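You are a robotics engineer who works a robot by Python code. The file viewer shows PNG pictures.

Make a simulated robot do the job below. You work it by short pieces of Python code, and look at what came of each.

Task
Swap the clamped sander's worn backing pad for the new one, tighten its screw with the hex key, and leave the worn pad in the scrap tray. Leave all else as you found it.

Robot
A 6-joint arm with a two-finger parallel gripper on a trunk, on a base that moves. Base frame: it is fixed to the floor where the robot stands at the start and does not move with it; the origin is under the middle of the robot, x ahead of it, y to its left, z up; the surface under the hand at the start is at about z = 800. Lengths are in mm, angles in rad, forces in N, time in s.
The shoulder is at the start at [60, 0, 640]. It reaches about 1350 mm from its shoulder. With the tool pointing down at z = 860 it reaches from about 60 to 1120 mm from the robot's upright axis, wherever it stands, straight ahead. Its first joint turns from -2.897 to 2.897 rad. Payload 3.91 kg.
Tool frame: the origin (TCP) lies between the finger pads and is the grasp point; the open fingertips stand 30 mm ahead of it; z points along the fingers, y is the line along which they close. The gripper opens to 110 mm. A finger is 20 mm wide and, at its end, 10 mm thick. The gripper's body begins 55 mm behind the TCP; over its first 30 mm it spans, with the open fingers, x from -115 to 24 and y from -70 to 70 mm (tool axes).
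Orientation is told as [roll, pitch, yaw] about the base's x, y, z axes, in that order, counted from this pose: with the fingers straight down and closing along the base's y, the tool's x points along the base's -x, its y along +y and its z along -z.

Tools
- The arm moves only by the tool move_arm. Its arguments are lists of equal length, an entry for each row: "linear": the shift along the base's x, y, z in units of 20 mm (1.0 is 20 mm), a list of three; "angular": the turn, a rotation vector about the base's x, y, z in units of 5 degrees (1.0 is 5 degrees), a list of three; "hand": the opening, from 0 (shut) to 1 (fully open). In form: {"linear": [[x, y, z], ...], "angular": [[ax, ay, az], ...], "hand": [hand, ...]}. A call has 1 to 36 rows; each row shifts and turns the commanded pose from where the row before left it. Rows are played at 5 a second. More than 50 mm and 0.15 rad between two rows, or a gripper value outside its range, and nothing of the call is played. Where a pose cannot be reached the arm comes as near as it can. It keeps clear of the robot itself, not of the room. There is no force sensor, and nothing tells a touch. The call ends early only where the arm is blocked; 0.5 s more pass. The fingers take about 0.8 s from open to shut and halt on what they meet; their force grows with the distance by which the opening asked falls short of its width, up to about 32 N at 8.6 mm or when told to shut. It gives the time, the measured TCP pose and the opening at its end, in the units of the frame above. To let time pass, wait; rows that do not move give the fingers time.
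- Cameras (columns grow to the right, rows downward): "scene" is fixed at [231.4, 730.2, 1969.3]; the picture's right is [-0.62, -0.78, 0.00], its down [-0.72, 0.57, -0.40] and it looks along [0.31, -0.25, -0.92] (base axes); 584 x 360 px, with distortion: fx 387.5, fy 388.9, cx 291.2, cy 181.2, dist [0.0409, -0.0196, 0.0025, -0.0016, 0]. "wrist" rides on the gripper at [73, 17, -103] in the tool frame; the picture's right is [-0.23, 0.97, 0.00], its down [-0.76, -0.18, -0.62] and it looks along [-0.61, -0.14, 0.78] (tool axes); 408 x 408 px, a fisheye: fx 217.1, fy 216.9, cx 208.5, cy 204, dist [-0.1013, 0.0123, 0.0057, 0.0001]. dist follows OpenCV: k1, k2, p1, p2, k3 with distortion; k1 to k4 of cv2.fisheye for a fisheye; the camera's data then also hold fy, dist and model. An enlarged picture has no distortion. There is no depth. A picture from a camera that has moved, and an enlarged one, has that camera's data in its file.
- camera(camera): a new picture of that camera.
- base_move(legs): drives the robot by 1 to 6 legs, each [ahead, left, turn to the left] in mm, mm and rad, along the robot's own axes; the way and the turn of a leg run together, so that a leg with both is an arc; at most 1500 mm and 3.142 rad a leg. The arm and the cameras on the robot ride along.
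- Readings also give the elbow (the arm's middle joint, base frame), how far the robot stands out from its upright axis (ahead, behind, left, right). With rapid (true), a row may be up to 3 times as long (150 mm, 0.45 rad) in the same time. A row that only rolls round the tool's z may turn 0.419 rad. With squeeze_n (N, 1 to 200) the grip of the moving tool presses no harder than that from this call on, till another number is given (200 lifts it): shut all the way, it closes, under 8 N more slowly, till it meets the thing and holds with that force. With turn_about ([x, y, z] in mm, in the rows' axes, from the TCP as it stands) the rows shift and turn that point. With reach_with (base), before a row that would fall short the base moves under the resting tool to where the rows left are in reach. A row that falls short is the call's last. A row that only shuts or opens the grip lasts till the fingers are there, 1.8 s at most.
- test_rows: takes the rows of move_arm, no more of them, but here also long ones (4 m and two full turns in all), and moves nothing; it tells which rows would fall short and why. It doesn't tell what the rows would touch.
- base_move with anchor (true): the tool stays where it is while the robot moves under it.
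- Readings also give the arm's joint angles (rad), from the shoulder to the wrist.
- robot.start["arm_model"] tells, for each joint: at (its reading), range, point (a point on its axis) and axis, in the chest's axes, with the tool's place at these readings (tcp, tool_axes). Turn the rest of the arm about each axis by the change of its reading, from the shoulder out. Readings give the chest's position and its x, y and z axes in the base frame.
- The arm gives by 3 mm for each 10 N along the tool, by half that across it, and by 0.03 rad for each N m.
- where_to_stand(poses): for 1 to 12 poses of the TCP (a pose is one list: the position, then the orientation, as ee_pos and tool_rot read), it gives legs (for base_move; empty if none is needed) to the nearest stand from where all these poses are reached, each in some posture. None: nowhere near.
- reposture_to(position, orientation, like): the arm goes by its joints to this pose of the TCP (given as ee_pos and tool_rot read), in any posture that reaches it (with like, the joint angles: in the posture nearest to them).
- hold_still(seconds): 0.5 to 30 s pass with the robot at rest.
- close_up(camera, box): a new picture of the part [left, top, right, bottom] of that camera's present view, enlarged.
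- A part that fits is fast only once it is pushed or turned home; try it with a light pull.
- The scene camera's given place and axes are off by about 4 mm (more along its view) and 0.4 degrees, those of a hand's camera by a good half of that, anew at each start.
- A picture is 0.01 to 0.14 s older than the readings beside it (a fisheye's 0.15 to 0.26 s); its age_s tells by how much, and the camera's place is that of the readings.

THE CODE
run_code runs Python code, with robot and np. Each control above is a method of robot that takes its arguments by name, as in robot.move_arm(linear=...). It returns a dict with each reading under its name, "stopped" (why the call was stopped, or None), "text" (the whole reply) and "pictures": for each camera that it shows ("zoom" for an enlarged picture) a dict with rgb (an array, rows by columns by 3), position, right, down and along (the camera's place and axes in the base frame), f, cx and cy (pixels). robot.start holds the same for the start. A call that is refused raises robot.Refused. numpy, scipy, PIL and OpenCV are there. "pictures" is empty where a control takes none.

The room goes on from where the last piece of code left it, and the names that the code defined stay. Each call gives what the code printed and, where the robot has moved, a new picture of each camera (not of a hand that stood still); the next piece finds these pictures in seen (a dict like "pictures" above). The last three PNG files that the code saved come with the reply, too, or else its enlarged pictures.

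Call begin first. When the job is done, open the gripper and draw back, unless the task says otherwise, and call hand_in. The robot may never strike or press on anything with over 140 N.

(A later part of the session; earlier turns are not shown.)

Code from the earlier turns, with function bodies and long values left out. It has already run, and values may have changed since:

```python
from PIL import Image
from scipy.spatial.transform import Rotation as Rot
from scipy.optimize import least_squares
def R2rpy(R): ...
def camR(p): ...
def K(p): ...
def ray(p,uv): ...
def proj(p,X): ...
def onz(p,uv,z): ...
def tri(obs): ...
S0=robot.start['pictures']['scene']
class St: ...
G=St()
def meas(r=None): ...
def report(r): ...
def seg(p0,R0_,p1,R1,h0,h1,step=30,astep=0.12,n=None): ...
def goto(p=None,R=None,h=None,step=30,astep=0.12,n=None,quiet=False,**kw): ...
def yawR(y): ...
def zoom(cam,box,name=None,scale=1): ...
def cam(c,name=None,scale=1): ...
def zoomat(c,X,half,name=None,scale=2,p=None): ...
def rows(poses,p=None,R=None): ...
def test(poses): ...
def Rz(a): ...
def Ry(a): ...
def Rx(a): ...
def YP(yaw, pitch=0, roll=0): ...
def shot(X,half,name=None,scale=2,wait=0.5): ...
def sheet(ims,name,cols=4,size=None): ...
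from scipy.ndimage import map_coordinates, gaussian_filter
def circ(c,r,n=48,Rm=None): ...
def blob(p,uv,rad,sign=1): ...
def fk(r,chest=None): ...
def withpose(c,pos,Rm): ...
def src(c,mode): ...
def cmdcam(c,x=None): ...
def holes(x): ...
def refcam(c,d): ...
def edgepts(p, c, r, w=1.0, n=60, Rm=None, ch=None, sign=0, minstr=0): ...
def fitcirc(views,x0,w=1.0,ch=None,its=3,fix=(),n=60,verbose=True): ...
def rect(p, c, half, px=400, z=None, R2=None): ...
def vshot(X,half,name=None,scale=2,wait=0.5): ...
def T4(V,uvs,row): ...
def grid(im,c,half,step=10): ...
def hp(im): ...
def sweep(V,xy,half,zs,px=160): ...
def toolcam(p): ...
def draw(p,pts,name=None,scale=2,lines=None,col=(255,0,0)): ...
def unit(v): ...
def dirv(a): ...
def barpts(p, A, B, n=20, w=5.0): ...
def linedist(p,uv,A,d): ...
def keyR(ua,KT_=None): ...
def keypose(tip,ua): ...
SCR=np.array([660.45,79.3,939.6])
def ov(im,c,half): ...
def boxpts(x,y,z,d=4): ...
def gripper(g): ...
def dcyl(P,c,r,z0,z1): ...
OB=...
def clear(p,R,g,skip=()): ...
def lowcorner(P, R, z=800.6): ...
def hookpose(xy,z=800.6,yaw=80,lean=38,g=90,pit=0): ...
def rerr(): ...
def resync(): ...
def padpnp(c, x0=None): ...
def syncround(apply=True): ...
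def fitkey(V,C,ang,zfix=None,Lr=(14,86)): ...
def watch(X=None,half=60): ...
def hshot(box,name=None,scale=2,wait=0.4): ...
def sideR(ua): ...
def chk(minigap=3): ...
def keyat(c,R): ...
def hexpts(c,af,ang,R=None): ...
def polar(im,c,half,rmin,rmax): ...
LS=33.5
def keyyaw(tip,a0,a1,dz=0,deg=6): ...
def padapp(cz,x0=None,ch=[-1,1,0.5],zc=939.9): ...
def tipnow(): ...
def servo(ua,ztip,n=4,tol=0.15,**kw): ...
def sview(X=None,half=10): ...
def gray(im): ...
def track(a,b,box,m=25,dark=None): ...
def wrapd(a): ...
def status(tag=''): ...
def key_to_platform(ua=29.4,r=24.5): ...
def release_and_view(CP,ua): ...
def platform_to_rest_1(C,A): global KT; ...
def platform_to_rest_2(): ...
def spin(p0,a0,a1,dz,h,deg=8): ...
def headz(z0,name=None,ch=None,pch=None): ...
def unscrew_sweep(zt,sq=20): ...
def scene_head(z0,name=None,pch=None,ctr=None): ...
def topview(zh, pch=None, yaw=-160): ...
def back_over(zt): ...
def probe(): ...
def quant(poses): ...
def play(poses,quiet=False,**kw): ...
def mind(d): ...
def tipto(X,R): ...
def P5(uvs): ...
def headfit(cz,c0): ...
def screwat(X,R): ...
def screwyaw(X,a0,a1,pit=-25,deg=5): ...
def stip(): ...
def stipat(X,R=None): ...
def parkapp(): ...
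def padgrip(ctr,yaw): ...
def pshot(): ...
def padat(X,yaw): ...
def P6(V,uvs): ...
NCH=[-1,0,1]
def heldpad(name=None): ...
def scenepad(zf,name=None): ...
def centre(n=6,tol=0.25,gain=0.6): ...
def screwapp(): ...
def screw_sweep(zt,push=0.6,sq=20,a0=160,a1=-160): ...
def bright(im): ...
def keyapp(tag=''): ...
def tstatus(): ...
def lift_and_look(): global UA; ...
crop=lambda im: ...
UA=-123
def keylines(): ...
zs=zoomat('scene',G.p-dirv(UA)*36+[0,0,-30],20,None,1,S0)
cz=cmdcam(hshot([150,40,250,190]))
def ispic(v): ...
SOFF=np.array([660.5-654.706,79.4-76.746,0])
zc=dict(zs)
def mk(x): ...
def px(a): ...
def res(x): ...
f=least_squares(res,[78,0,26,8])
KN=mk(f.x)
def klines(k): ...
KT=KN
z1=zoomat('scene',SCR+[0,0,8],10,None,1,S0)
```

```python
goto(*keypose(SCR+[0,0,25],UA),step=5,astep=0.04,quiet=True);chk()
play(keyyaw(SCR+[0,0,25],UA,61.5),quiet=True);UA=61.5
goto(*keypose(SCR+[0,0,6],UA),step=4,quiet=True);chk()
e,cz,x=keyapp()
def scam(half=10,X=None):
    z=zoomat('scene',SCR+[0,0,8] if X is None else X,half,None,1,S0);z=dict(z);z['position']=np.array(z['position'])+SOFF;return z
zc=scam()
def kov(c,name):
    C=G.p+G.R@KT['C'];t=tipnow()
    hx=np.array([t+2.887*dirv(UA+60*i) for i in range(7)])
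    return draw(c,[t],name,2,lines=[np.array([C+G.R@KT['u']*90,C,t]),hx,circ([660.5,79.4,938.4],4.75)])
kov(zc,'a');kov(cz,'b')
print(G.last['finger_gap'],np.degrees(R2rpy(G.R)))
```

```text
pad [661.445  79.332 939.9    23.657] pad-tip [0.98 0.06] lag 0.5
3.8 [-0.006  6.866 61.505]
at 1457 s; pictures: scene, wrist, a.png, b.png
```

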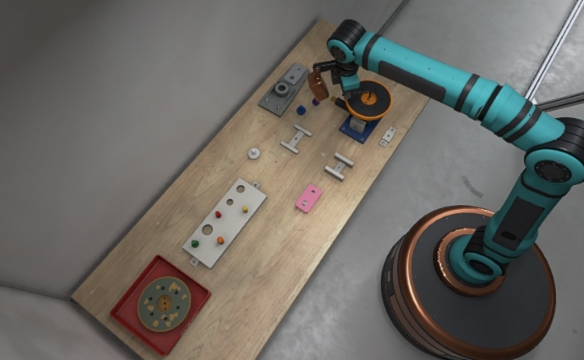

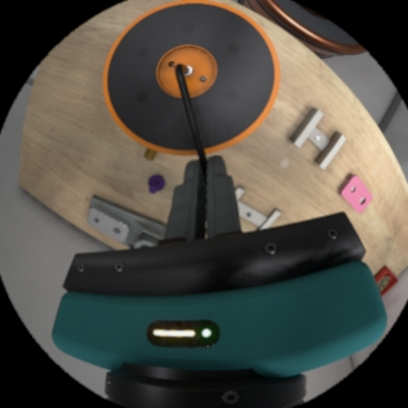

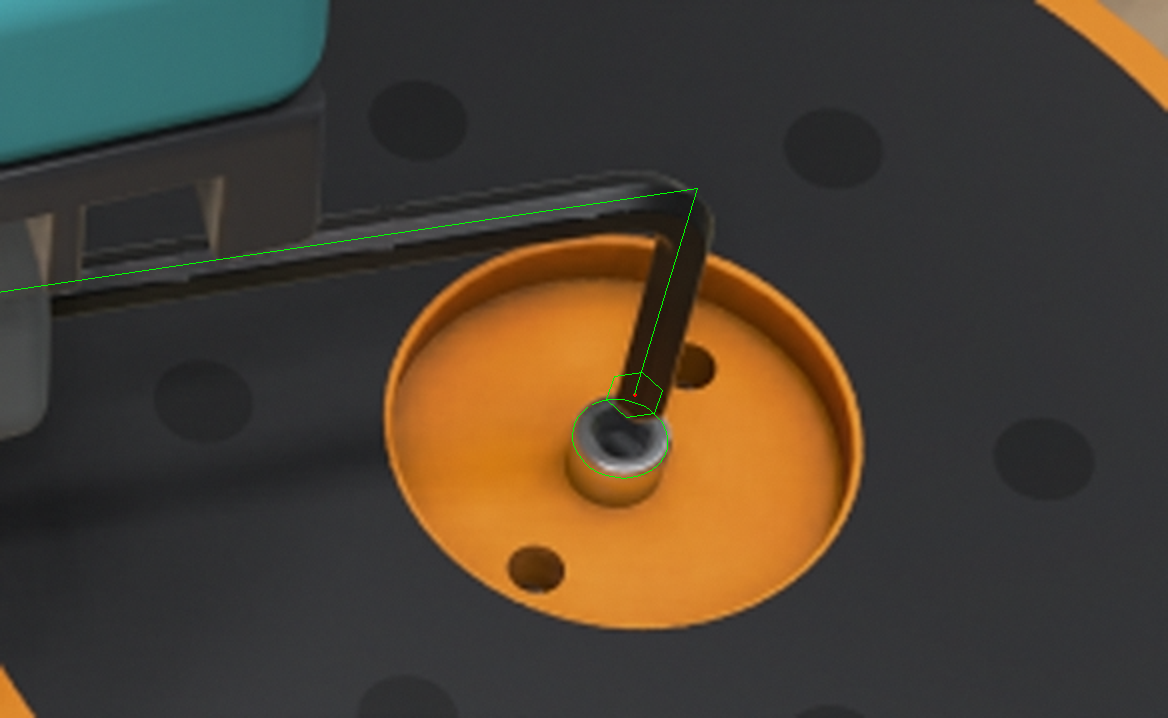

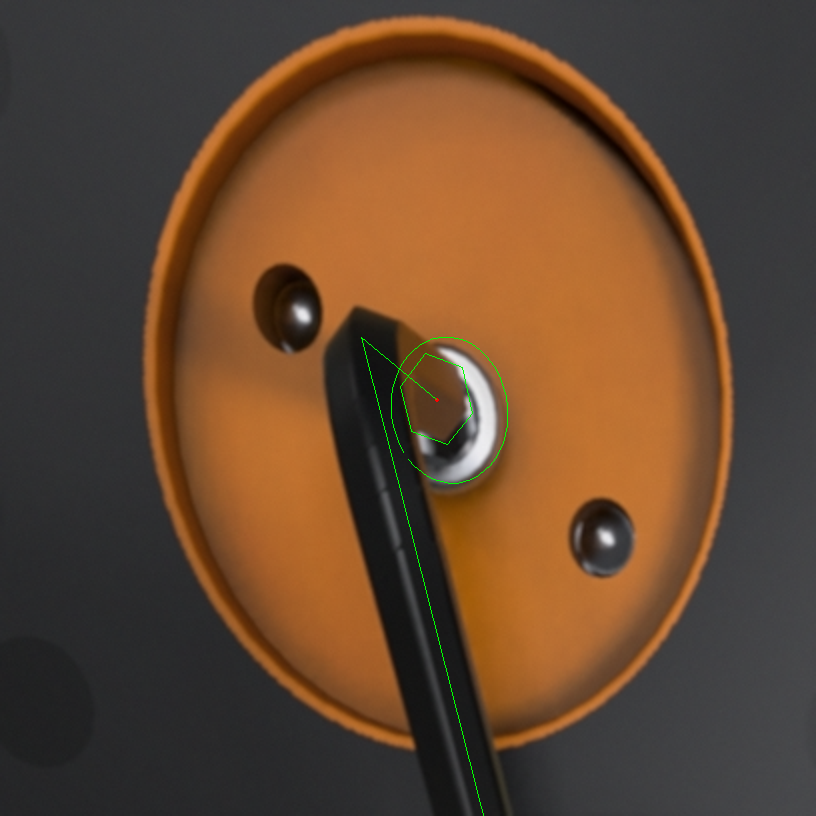

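```python
goto(*keypose(np.r_[tipnow()[:2]+0.7*e,941.2],UA),step=2,quiet=True)
for i in range(4):
    e,cz,x=keyapp(i)
    if np.linalg.norm(e)<0.3:break
    goto(*keypose(tipnow()+np.r_[0.7*e,0],UA),n=1,quiet=True)
ims=[];K0=cz['rgb']
for z in [939.7,938.4,937.1,935.9,935.0]:
    t=tipnow();t[2]=z
    goto(*keypose(t,UA),n=1,quiet=True)
    e,cz,x=keyapp(z);ims.append(cz['rgb']);print('   key shift px',track(K0,cz['rgb'],(150,170,215,260),dark=45),G.last['finger_gap'])
    if G.lag>1.6: print('lagging');break
sheet([K0]+ims,'b.png',3,(500,500))
zc=scam();kov(zc,'a')
```

```text
0 pad [661.129  79.652 939.9    23.567] pad-tip [-0.04  0.38] lag 1.1
1 pad [661.142  79.932 939.9    23.562] pad-tip [-0.03  0.36] lag 1.1
2 pad [661.154  80.155 939.9    23.562] pad-tip [-0.02  0.38] lag 1.1
3 pad [661.569  79.85  939.9    23.621] pad-tip [ 0.4  -0.22] lag 0.7
939.7 pad [661.104  79.813 939.9    23.656] pad-tip [-0.37 -0.06] lag 0.4
   key shift px [-0.01 -0.09] 3.8
938.4 pad [661.635  79.453 939.9    23.626] pad-tip [ 0.16 -0.42] lag 0.6
   key shift px [ 0.04 -0.3 ] 3.8
937.1 pad [661.572  79.416 939.9    23.686] pad-tip [ 0.1  -0.45] lag 0.2
   key shift px [0.88 1.2 ] 3.8
935.9 pad [661.482  79.604 939.9    23.519] pad-tip [ 0.01 -0.27] lag 1.4
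   key shift px [1.01 0.57] 3.8
935.0 pad [661.442  79.701 939.9    23.497] pad-tip [-0.03 -0.17] lag 1.5
   key shift px [ 0.96 -0.7 ] 3.8
at 1466 s; pictures: scene, wrist, b.png, a.png
```

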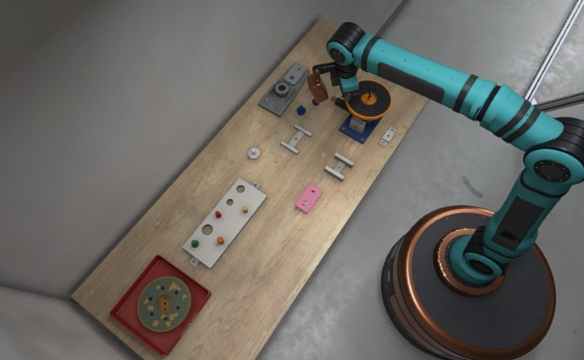

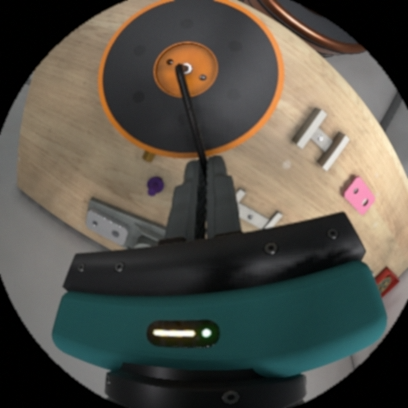

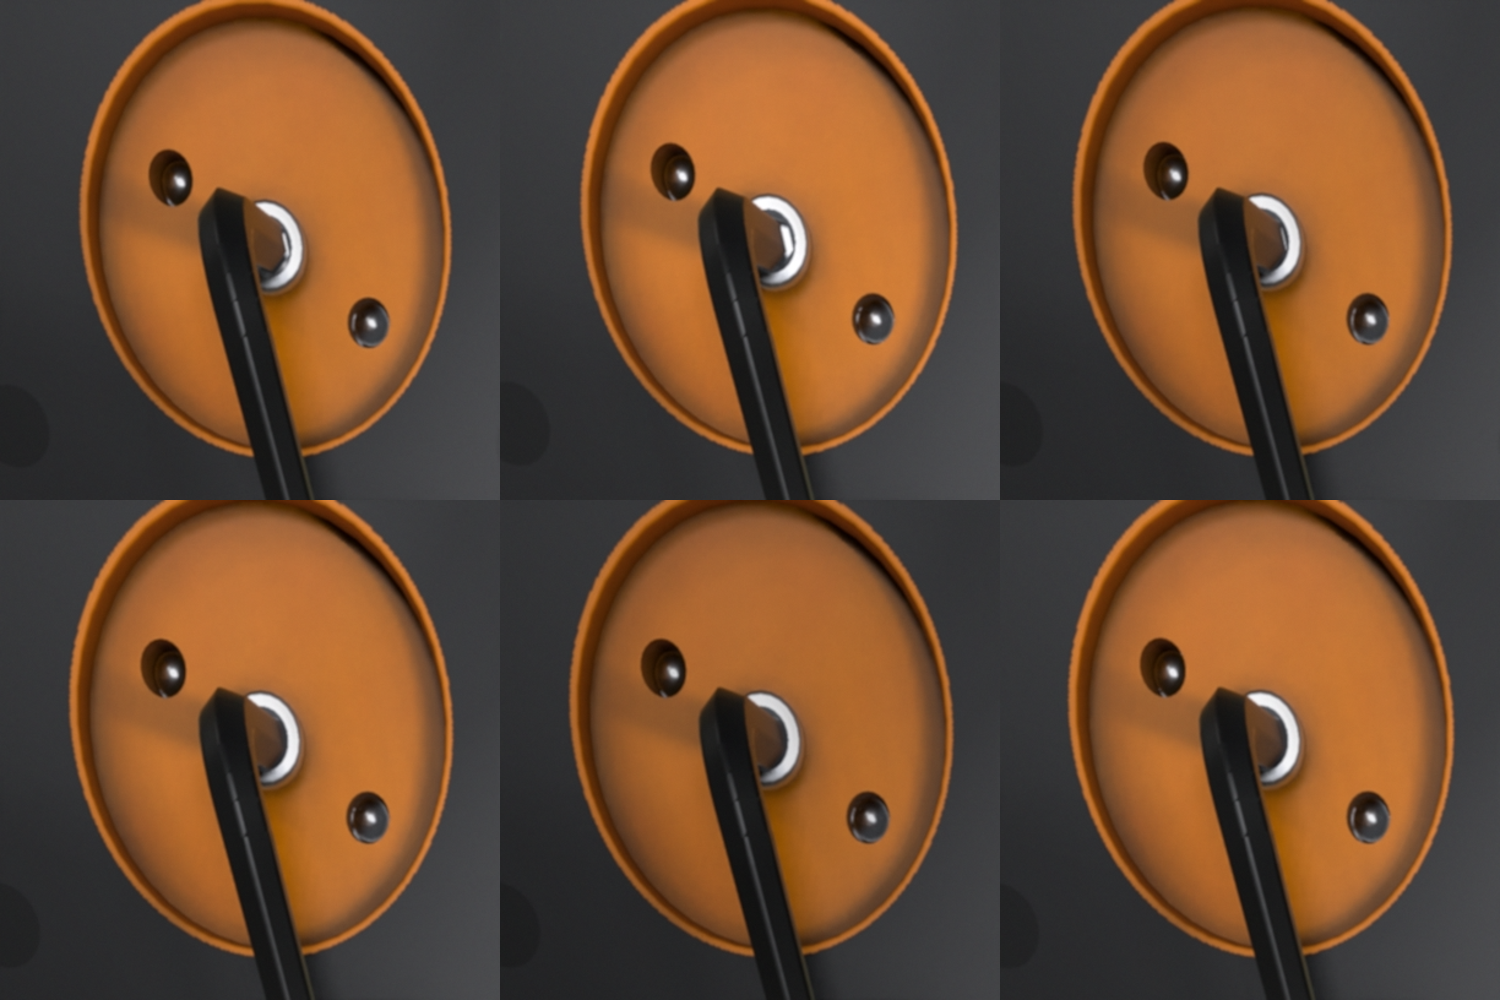

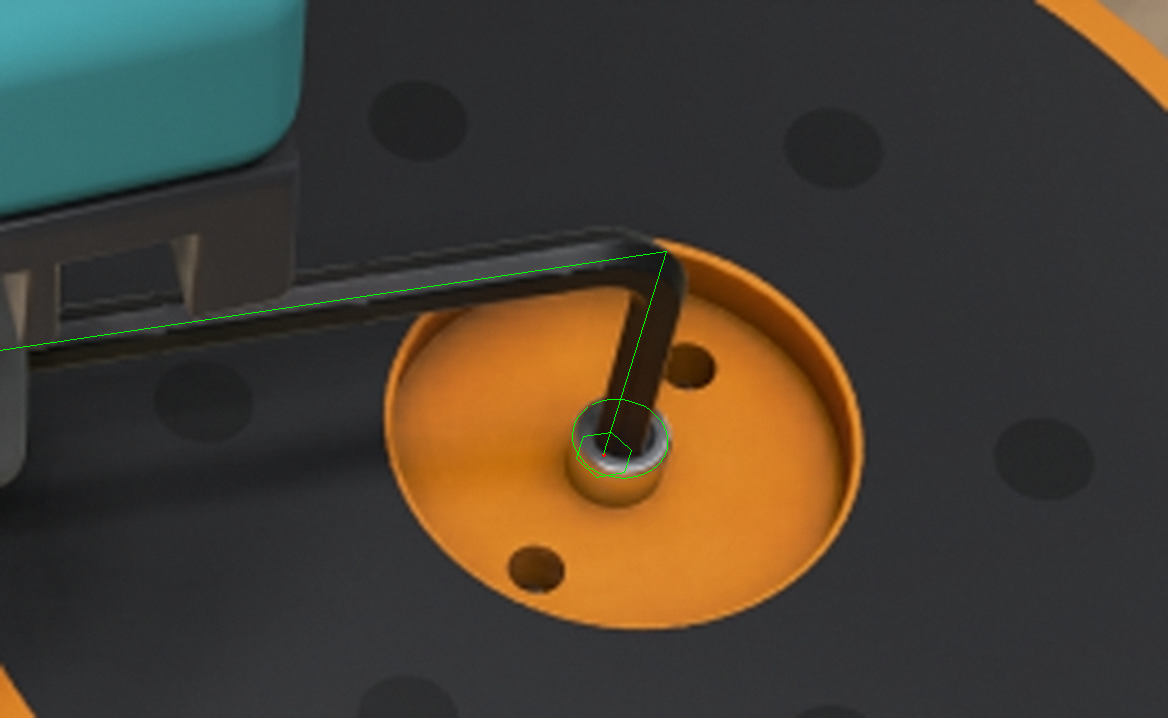

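```python
BXS=[156,40,216,100]
def headedges(cr):
    # cr: 480x480 crop; returns row of front top-edge (chroma) and of the base edge (darkest line)
    a=gaussian_filter(cr.astype(float),(2,2,0));cols=np.arange(205,262,4);top=[];base=[]
    for c_ in cols:
        b=a[280:345,c_,2];i=b.argmax();lo=b[i:].min();m=(b[i]+lo)/2;j=i+np.argmax(b[i:]<m);top.append(280+j-(m-b[j])/(b[j-1]-b[j]+1e-9))
        r=a[385:440,c_,0];g=np.gradient(r);j=g.argmax();w=np.clip(g[max(0,j-8):j+9],0,None);base.append(385+(w*np.arange(max(0,j-8),max(0,j-8)+len(w))).sum()/w.sum())
    return np.round([np.mean(top),np.mean(base)],1)
cpng=np.array(Image.open('c.png').convert('RGB'))
Image.fromarray(cpng).save('c_keep.png')
print('orig',headedges(cpng[:,:480]),'prev',headedges(cpng[:,480:]),'now',headedges(crop(z1['rgb'])),headedges(crop(zc['rgb'])))
CT=tipnow().copy();print(CT)
K0=cmdcam(hshot(BXS))['rgb'];KB=(140,200,215,300)
L2=[]
def tst2():
    cz,ye=tstatus();zc=scam();h=headedges(crop(zc['rgb']));k=track(K0,cz['rgb'],KB,dark=45)
    print('     head',h,'key px',k);L2.append((UA,ye,*h,*k));return cz,zc,ye,k
ims=[];cz,zc,ye,k=tst2()
for i in range(10):
    a1=UA-6
    play(keyyaw(CT,UA,a1,deg=2),quiet=True);UA=a1
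    cz,zc,ye,k=tst2();ims.append(cz['rgb'])
    if ye>1.3 or G.last['finger_gap']>4.5 or abs(k[0])>14: print('resist');break
sheet([K0,ims[-1],crop(zc['rgb'])],'a.png',3,(500,500))
```

```text
orig [307.2 415.6] prev [303.  416.7] now [310.6 415.7] [310.3 415.8]
[661.47   79.871 935.048]
yaw 61.5 err -0.65 fk -0.63 gap 3.8 pos err tool [ 0.4 -0.4 -2.1] rot [-5. -2. 11.] pad-tip tool [ 0.17 -0.04] lag 1.4
     head [310.4 415.7] key px [ 0.02 -0.18]
yaw 55.5 err -0.04 fk -0.14 gap 3.8 pos err tool [ 0.9 -0.2 -1.5] rot [-5. -3.  0.] pad-tip tool [ 0.08 -0.38] lag 1.3
     head [310.3 415.8] key px [-0.91  0.78]
yaw 49.5 err 0.12 fk 0.12 gap 3.8 pos err tool [ 1.1  1.1 -2.7] rot [-2. -2. -3.] pad-tip tool [ 0.01 -1.04] lag 1.4
     head [310.6 415.8] key px [-3.24  4.49]
yaw 43.5 err 0.16 fk 0.17 gap 3.8 pos err tool [ 1.   0.7 -1.7] rot [-4. -4. -3.] pad-tip tool [-0.01 -1.08] lag 1.4
     head [310.7 415.8] key px [-2.01  8.17]
yaw 37.5 err 0.26 fk 0.10 gap 3.8 pos err tool [ 0.4  1.4 -2.7] rot [-2. -1. -5.] pad-tip tool [-0.03 -1.31] lag 1.5
     head [310.8 415.8] key px [-2.13  6.26]
yaw 31.5 err 0.18 fk 0.15 gap 3.8 pos err tool [ 1.   0.9 -2.1] rot [-5. -4. -4.] pad-tip tool [-0.01 -1.41] lag 1.4
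     head [311.4 415.8] key px [-2.95  2.51]
yaw 25.5 err -0.06 fk -0.01 gap 3.8 pos err tool [ 0.2  1.5 -1.1] rot [-4.  0.  1.] pad-tip tool [-0.03 -1.51] lag 1.5
     head [311.7 415.8] key px [-3.91  0.28]
yaw 19.5 err 0.10 fk 0.05 gap 3.8 pos err tool [ 1.2  0.9 -2.4] rot [-7. -6. -2.] pad-tip tool [ 0.02 -1.73] lag 1.4
     head [311.9 415.7] key px [-5.11  0.76]
yaw 13.5 err 0.37 fk 0.46 gap 3.8 pos err tool [ 0.8  1.5 -2.5] rot [-5. -5. -7.] pad-tip tool [ 0.02 -1.73] lag 1.2
     head [311.5 415.7] key px [-5.17  0.06]
!! None [] ep 6.0 ea 0.021
yaw 7.5 err 0.81 fk 1.06 gap 4.3 pos err tool [ 0.8  6.5 -2.5] rot [-13.   0. -14.] pad-tip tool [ 1.58 -0.58] lag 0.4
     head [311.5 415.9] key px [-23.03   5.71]
resist
at 1482 s; pictures: scene, wrist, c_keep.png, a.png
```

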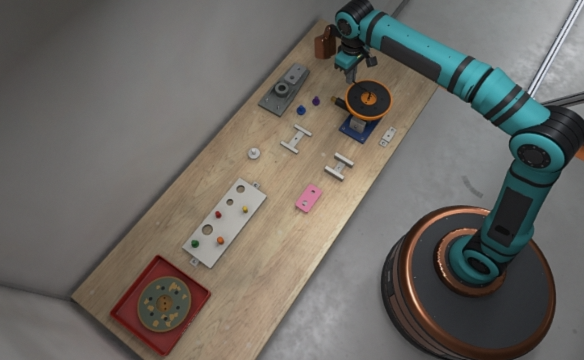

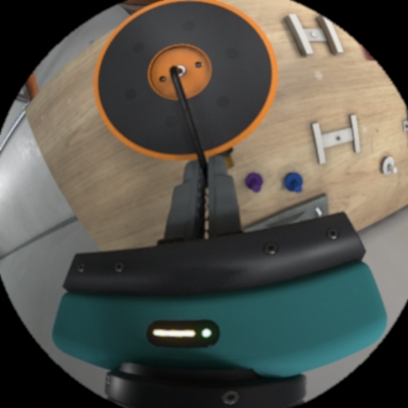

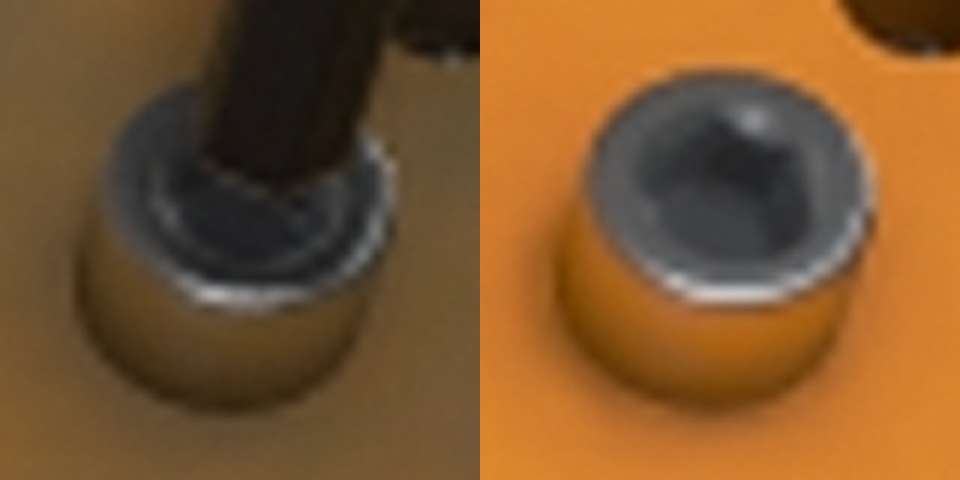

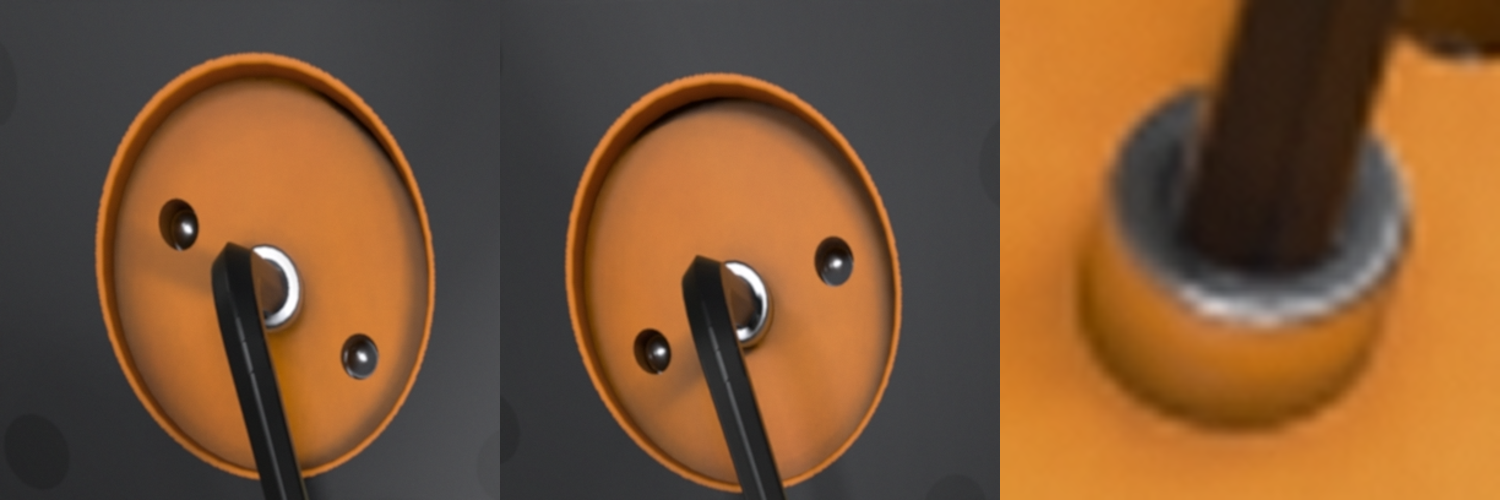

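```python
for a1 in [10.5,13,15]:
    play(keyyaw(CT,UA,a1,deg=1.5),quiet=True);UA=a1
    cz,zc,ye,k=tst2()
sheet([K0,cz['rgb'],crop(zc['rgb'])],'b.png',3,(500,500))
kov(zc,'a');None
```

```text
yaw 10.5 err 0.21 fk 0.27 gap 4.0 pos err tool [ 0.7  2.1 -2.7] rot [-3. -3. -4.] pad-tip tool [-0.13 -2.23] lag 1.6
     head [311.6 415.8] key px [-8.09  1.59]
yaw 13.0 err -0.34 fk -0.37 gap 3.8 pos err tool [ 0.4  0.9 -3.1] rot [0. 2. 5.] pad-tip tool [-0.04 -0.96] lag 1.6
     head [311.6 415.7] key px [-1.14 -1.02]
yaw 15.0 err -0.39 fk -0.35 gap 3.8 pos err tool [ 0.4  0.4 -2. ] rot [-5.  0.  6.] pad-tip tool [ 0.01 -0.85] lag 1.6
     head [311.7 415.7] key px [-0.9  -2.43]
at 1486 s; pictures: scene, wrist, b.png, a.png
```

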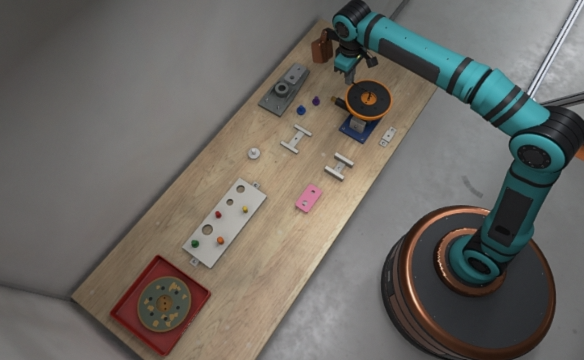

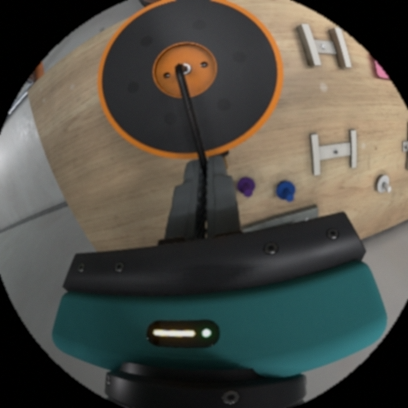

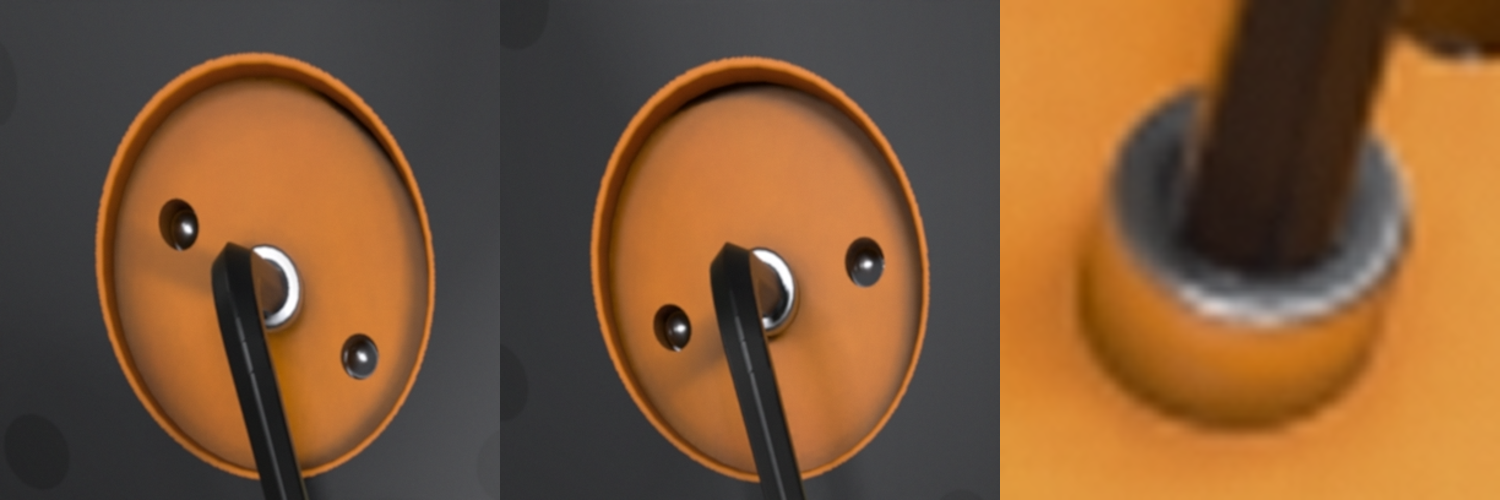

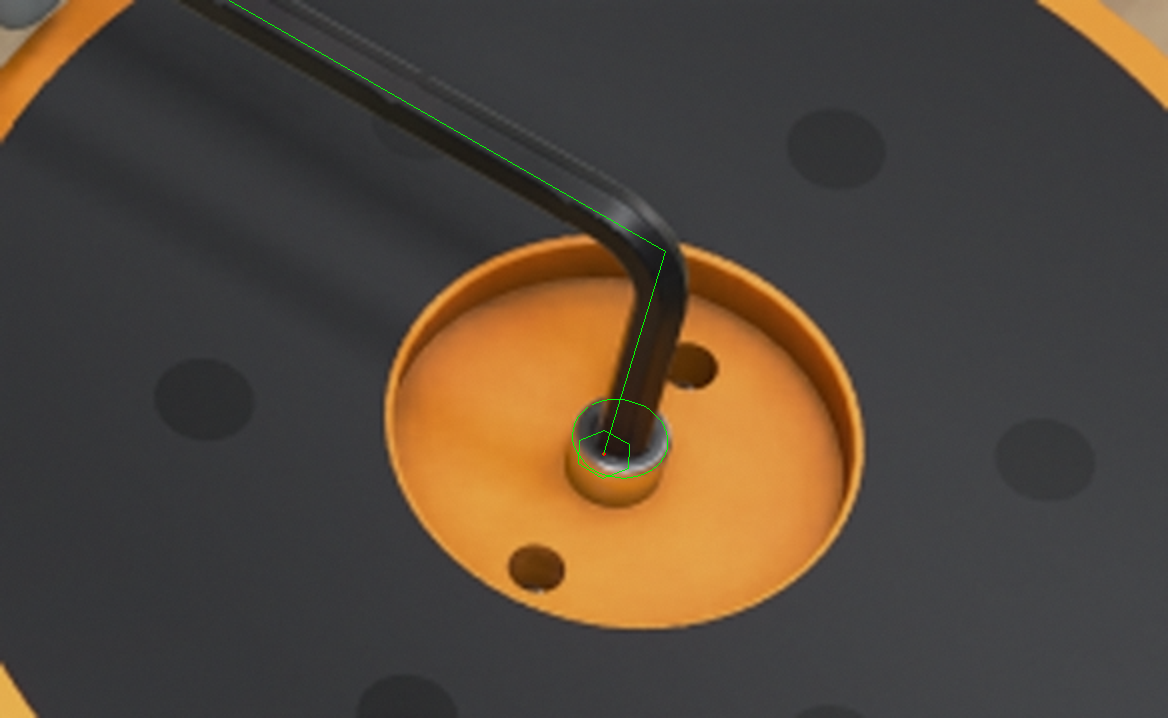

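```python
play(keyyaw(CT+G.R[:,1]*-0.4,UA,16.5,deg=1.5),quiet=True);UA=16.5
cz,zc,ye,k=tst2();KL=cz['rgb'];Z0=zc['rgb'];ims=[];zs_=[]
for i in range(7):
    goto(*keypose(tipnow()+[0,0,1.0],UA),n=1,quiet=True)
    cz=cmdcam(hshot(BXS));x=padapp(cz,ch=NCH);zc=scam()
    k=track(KL,cz['rgb'],KB,dark=45);ks=track(Z0,zc['rgb'],(295,95,350,150),m=35,dark=45)
    up=-ks[1]/2.9
    print(i+1,'key px',k,'scene key',ks,'rise %.1f'%up,'pad-tip',(x[:2]-tipnow()[:2]).round(2),G.last['finger_gap'])
    ims.append(cz['rgb']);zs_.append(zc['rgb'][60:280,200:420])
    if (i+1)-up>2.2: print('stuck?');break
sheet(zs_[-6:],'a.png',3,(450,450))
```

```text
yaw 16.5 err -0.40 fk -0.35 gap 3.8 pos err tool [ 0.1 -0.  -1.5] rot [-3. -1.  7.] pad-tip tool [ 0.08 -0.43] lag 1.3
     head [311.6 415.7] key px [ 0.19 -3.43]
1 key px [ 0.17 -0.22] scene key [ 0.25 -0.24] rise 0.1 pad-tip [-0.07 -0.51] 3.8
2 key px [ 0.34 -0.49] scene key [ 0.03 -0.69] rise 0.2 pad-tip [-0.17 -0.58] 3.8
3 key px [-0.07 -0.05] scene key [ 1.98 -3.88] rise 1.3 pad-tip [-0.15 -0.68] 3.8
4 key px [-0.11  0.29] scene key [ 2.1  -5.91] rise 2.0 pad-tip [-0.19 -0.71] 3.8
5 key px [-0.72 -1.03] scene key [  4.12 -14.82] rise 5.1 pad-tip [-0.68  0.11] 3.8
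6 key px [-0.93  0.54] scene key [  6.15 -16.96] rise 5.8 pad-tip [-0.45  0.02] 3.8
7 key px [-0.95  1.56] scene key [  8.19 -20.02] rise 6.9 pad-tip [-0.01 -0.19] 3.8
at 1493 s; pictures: scene, wrist, a.png
```

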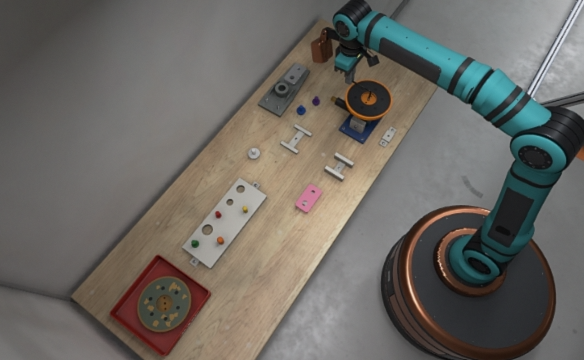

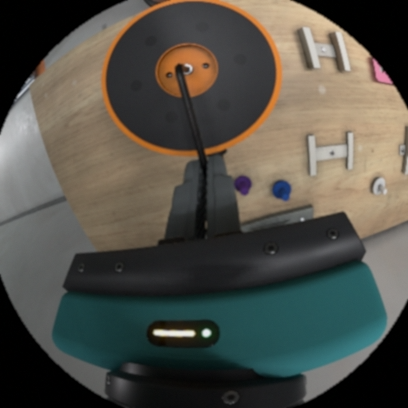

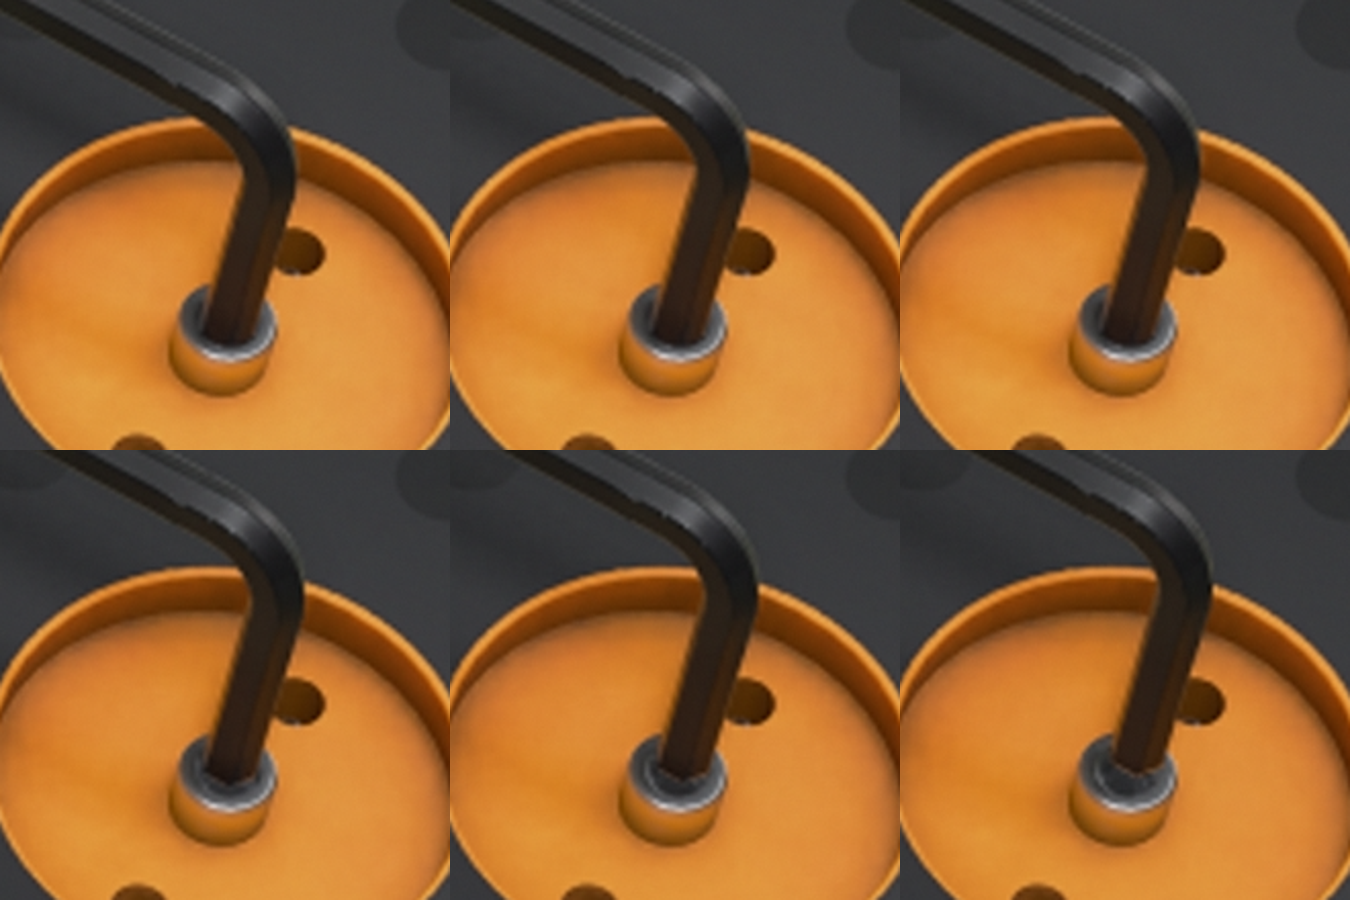

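```python
goto(*keypose(tipnow()+[0,0,10],UA),step=3,quiet=True)
play(keyyaw(tipnow(),UA,29.4),quiet=True);UA=29.4
goto(*keypose([674,87,961.2],UA),step=5,quiet=True);chk()
cz=cmdcam(hshot([160,35,215,90]));x=padapp(cz,ch=NCH);print(x,tipnow())
zc=scam();print(headedges(crop(zc['rgb'])))
sheet([grid(rect(cz,[*x[:2],936],6,600),x,6,1),crop(zc['rgb'])],'b.png',2,(600,600))
zc2=scam(20,G.p-dirv(UA)*36+[0,0,-30]);cz2=cmdcam(hshot([150,40,250,190]))
draw(zc2,[G.p],'a',2,lines=klines(KT));print(G.last['finger_gap'])
```

```text
[661.439  79.008 939.9    23.752] [674.06   86.987 961.248]
[311.3 415.8]
3.8
at 1497 s; pictures: scene, wrist, b.png, a.png
```

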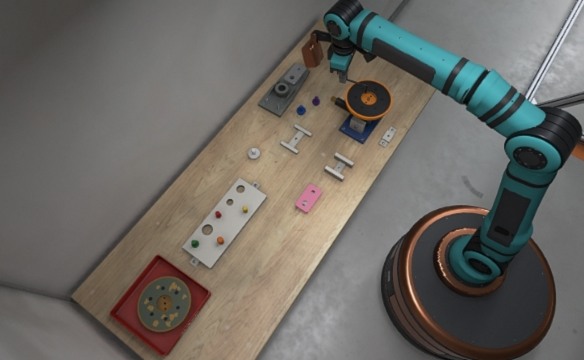

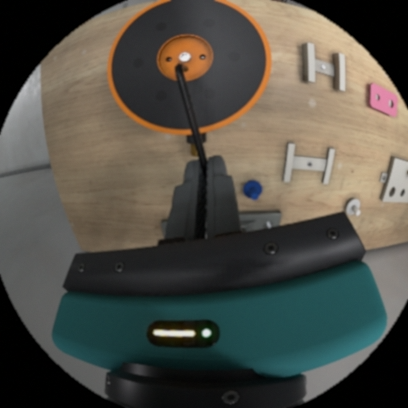

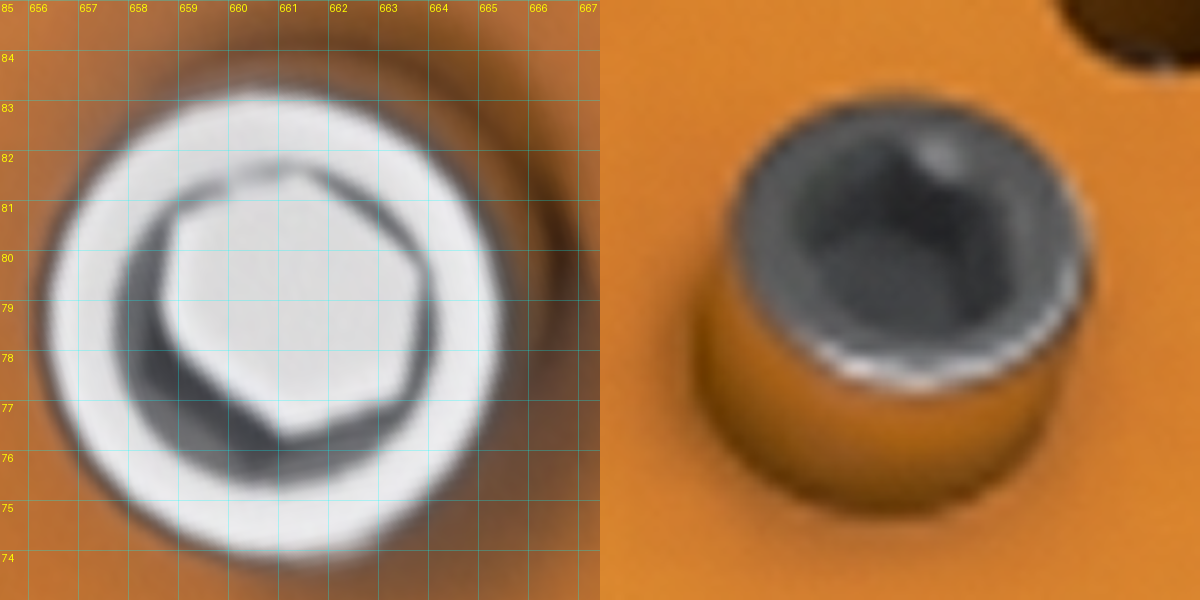

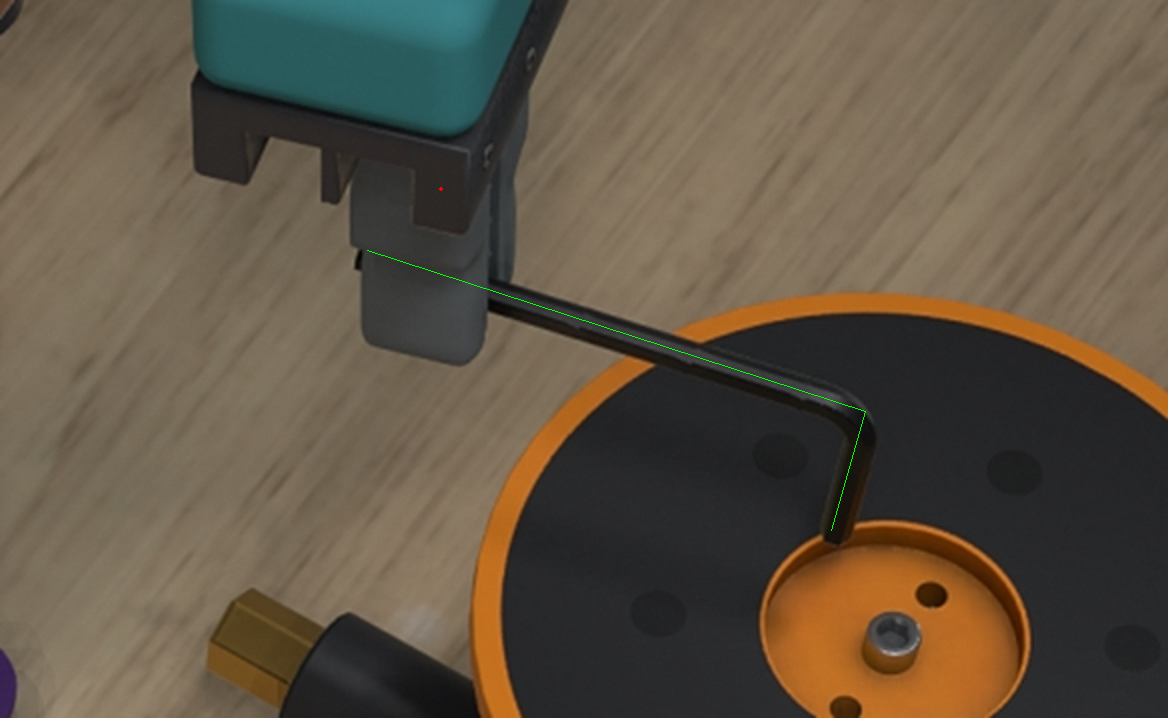

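```python
ua=29.4
R1=keyR(ua);RS=sideR(ua)@YP(ua).T@R1
print((RS@KT['u']).round(3),dirv(ua).round(3),(RS@KT['s']).round(3),dirv(ua-90).round(3))
rv=Rot.from_matrix(RS@R1.T).as_rotvec()
CP=np.array([660.4,79.3,942.3])+dirv(ua)*24.5
path=[keyat([672,86,998],R1)+(0,)]+[keyat([672,86,998-13*t],Rot.from_rotvec(rv*t).as_matrix()@R1)+(0,) for t in np.linspace(0,1,31)[1:]]
path+=[keyat(CP+[0,0,20],RS)+(0,),keyat(CP,RS)+(0,)]
print(robot.test_rows(**rows(path))['text'])
for i in [0,10,20,30,31,32]: print(i,path[i][0].round(1),clear(path[i][0],path[i][1],18))
print(OB)
```

```text
[ 0.871  0.491 -0.   ] [0.871 0.491 0.   ] [ 0.491 -0.871  0.   ] [ 0.491 -0.871  0.   ]
every row is in reach
0 [ 741.6  124.3 1018.2] {}
10 [ 736.6  133.2 1011.6] {}
20 [ 732.8  139.9 1000.1] {}
30 [731.3 142.6 985.8] {'finger': {'sanderpad': 23.2}}
31 [741.1 147.9 963.1] {'finger': {'sanderpad': 16.4}}
32 [741.1 147.9 943.1] {'finger': {'sanderpad': 15.8}}
{'newpad': ((576.05, 262.5), 75, 826, 842.2), 'sanderpad': ((660.4, 79.3), 75, 924, 940), 'shroud': ((660.4, 79.3), 52, 880, 912), 'sbody': ((660.4, 79.3), 55, 800, 880)}
at 1497 s; pictures: scene, wrist
```

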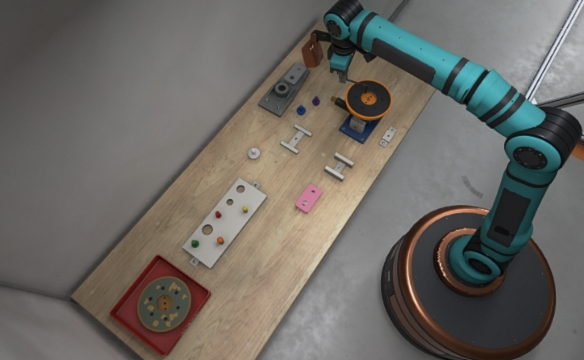

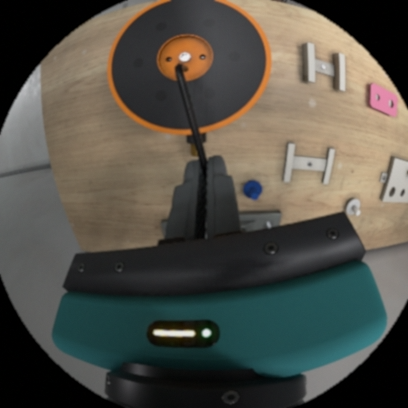

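```python
goto(*path[0][:2],step=6,quiet=True);chk()
play(path[1:31],quiet=True);chk()
goto(*keyat(CP+[0,0,20],RS),step=8,quiet=True);chk()
goto(*keyat(CP+[0,0,4],RS),step=5);chk()
cz=cmdcam(hshot([140,20,270,190]))
draw(cz,[G.p],'b',2,lines=klines(KT)+[circ([660.4,79.3,939.9],75),circ([660.4,79.3,939.9],23.7)])
zc=scam(24,CP+dirv(ua)*20);draw(zc,[G.p],'a',2,lines=klines(KT));None
```

```text
t 1507.0 pos [740.6, 148.9, 948.9] rot [-1.575, -0.009, 0.399] gap 3.8 j [-0.513, 0.258, 0.0, 1.868, -1.511, 1.669, 0.569] stop None | err [-0.5  1.   1.8]
at 1508 s; pictures: scene, wrist, b.png, a.png
```

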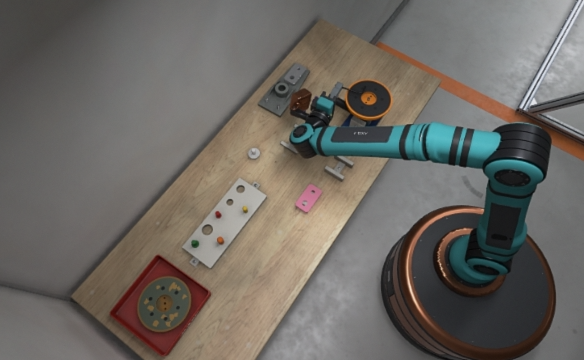

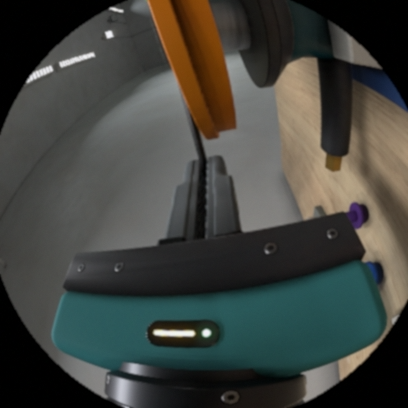

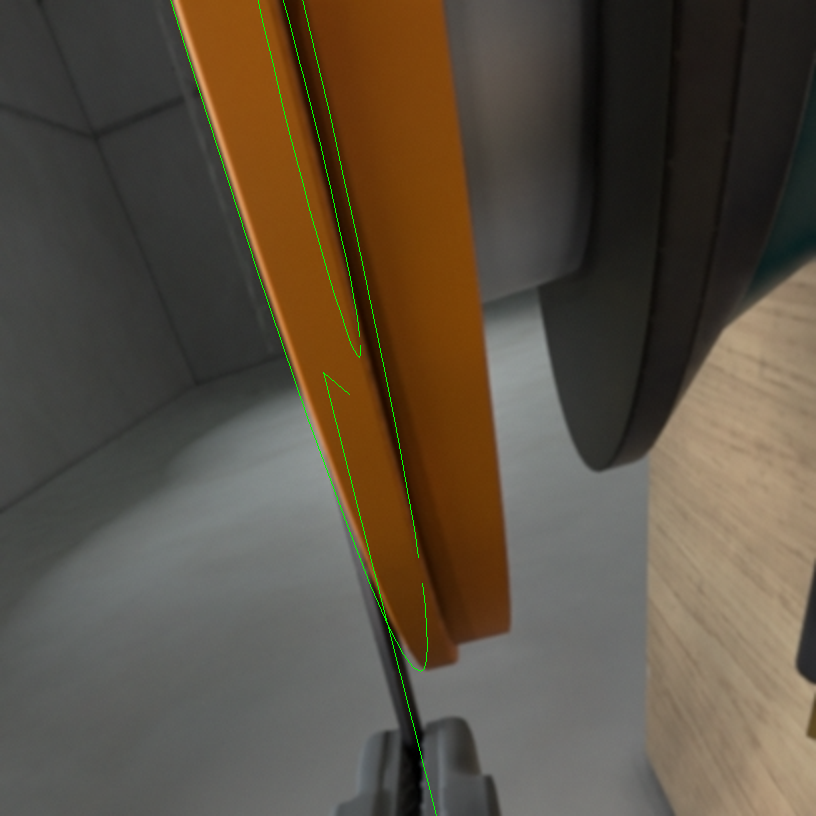

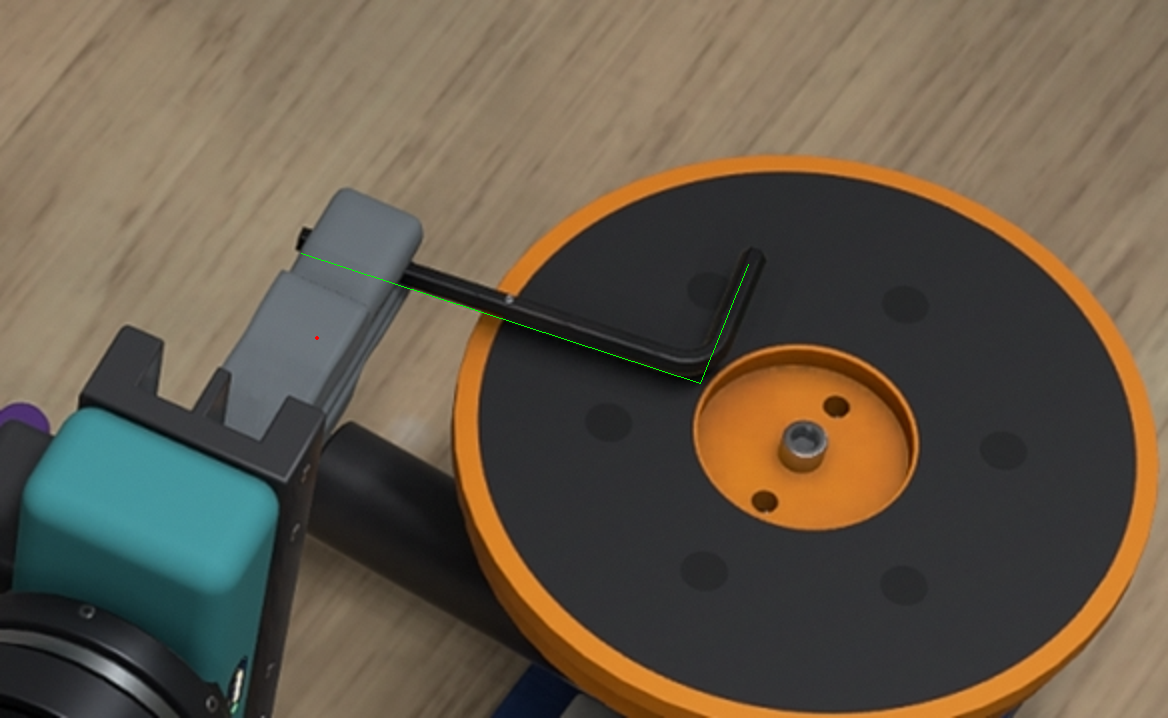

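```python
goto(*keyat(CP+[0,0,-0.3],RS),step=1.5);chk()
zc=scam(24,CP+dirv(ua)*20);draw(zc,[G.p],'b',2,lines=klines(KT))
CPg=CP+dirv(ua-90)*2
C,A=release_and_view(CPg,29.4);print(CP,C,A)
```

```text
t 1508.5 pos [739.2, 149.7, 945.9] rot [-1.575, -0.009, 0.399] gap 3.8 j [-0.513, 0.26, 0.0, 1.871, -1.51, 1.669, 0.576] stop None | err [-1.9  1.8  3.1]
key [682.304  89.636 940.289  29.643] 0.49
[681.745  91.327 942.3  ] [682.304  89.636 940.289] 29.6429190974001
at 1527 s; pictures: scene, wrist, b.png, a.png
```

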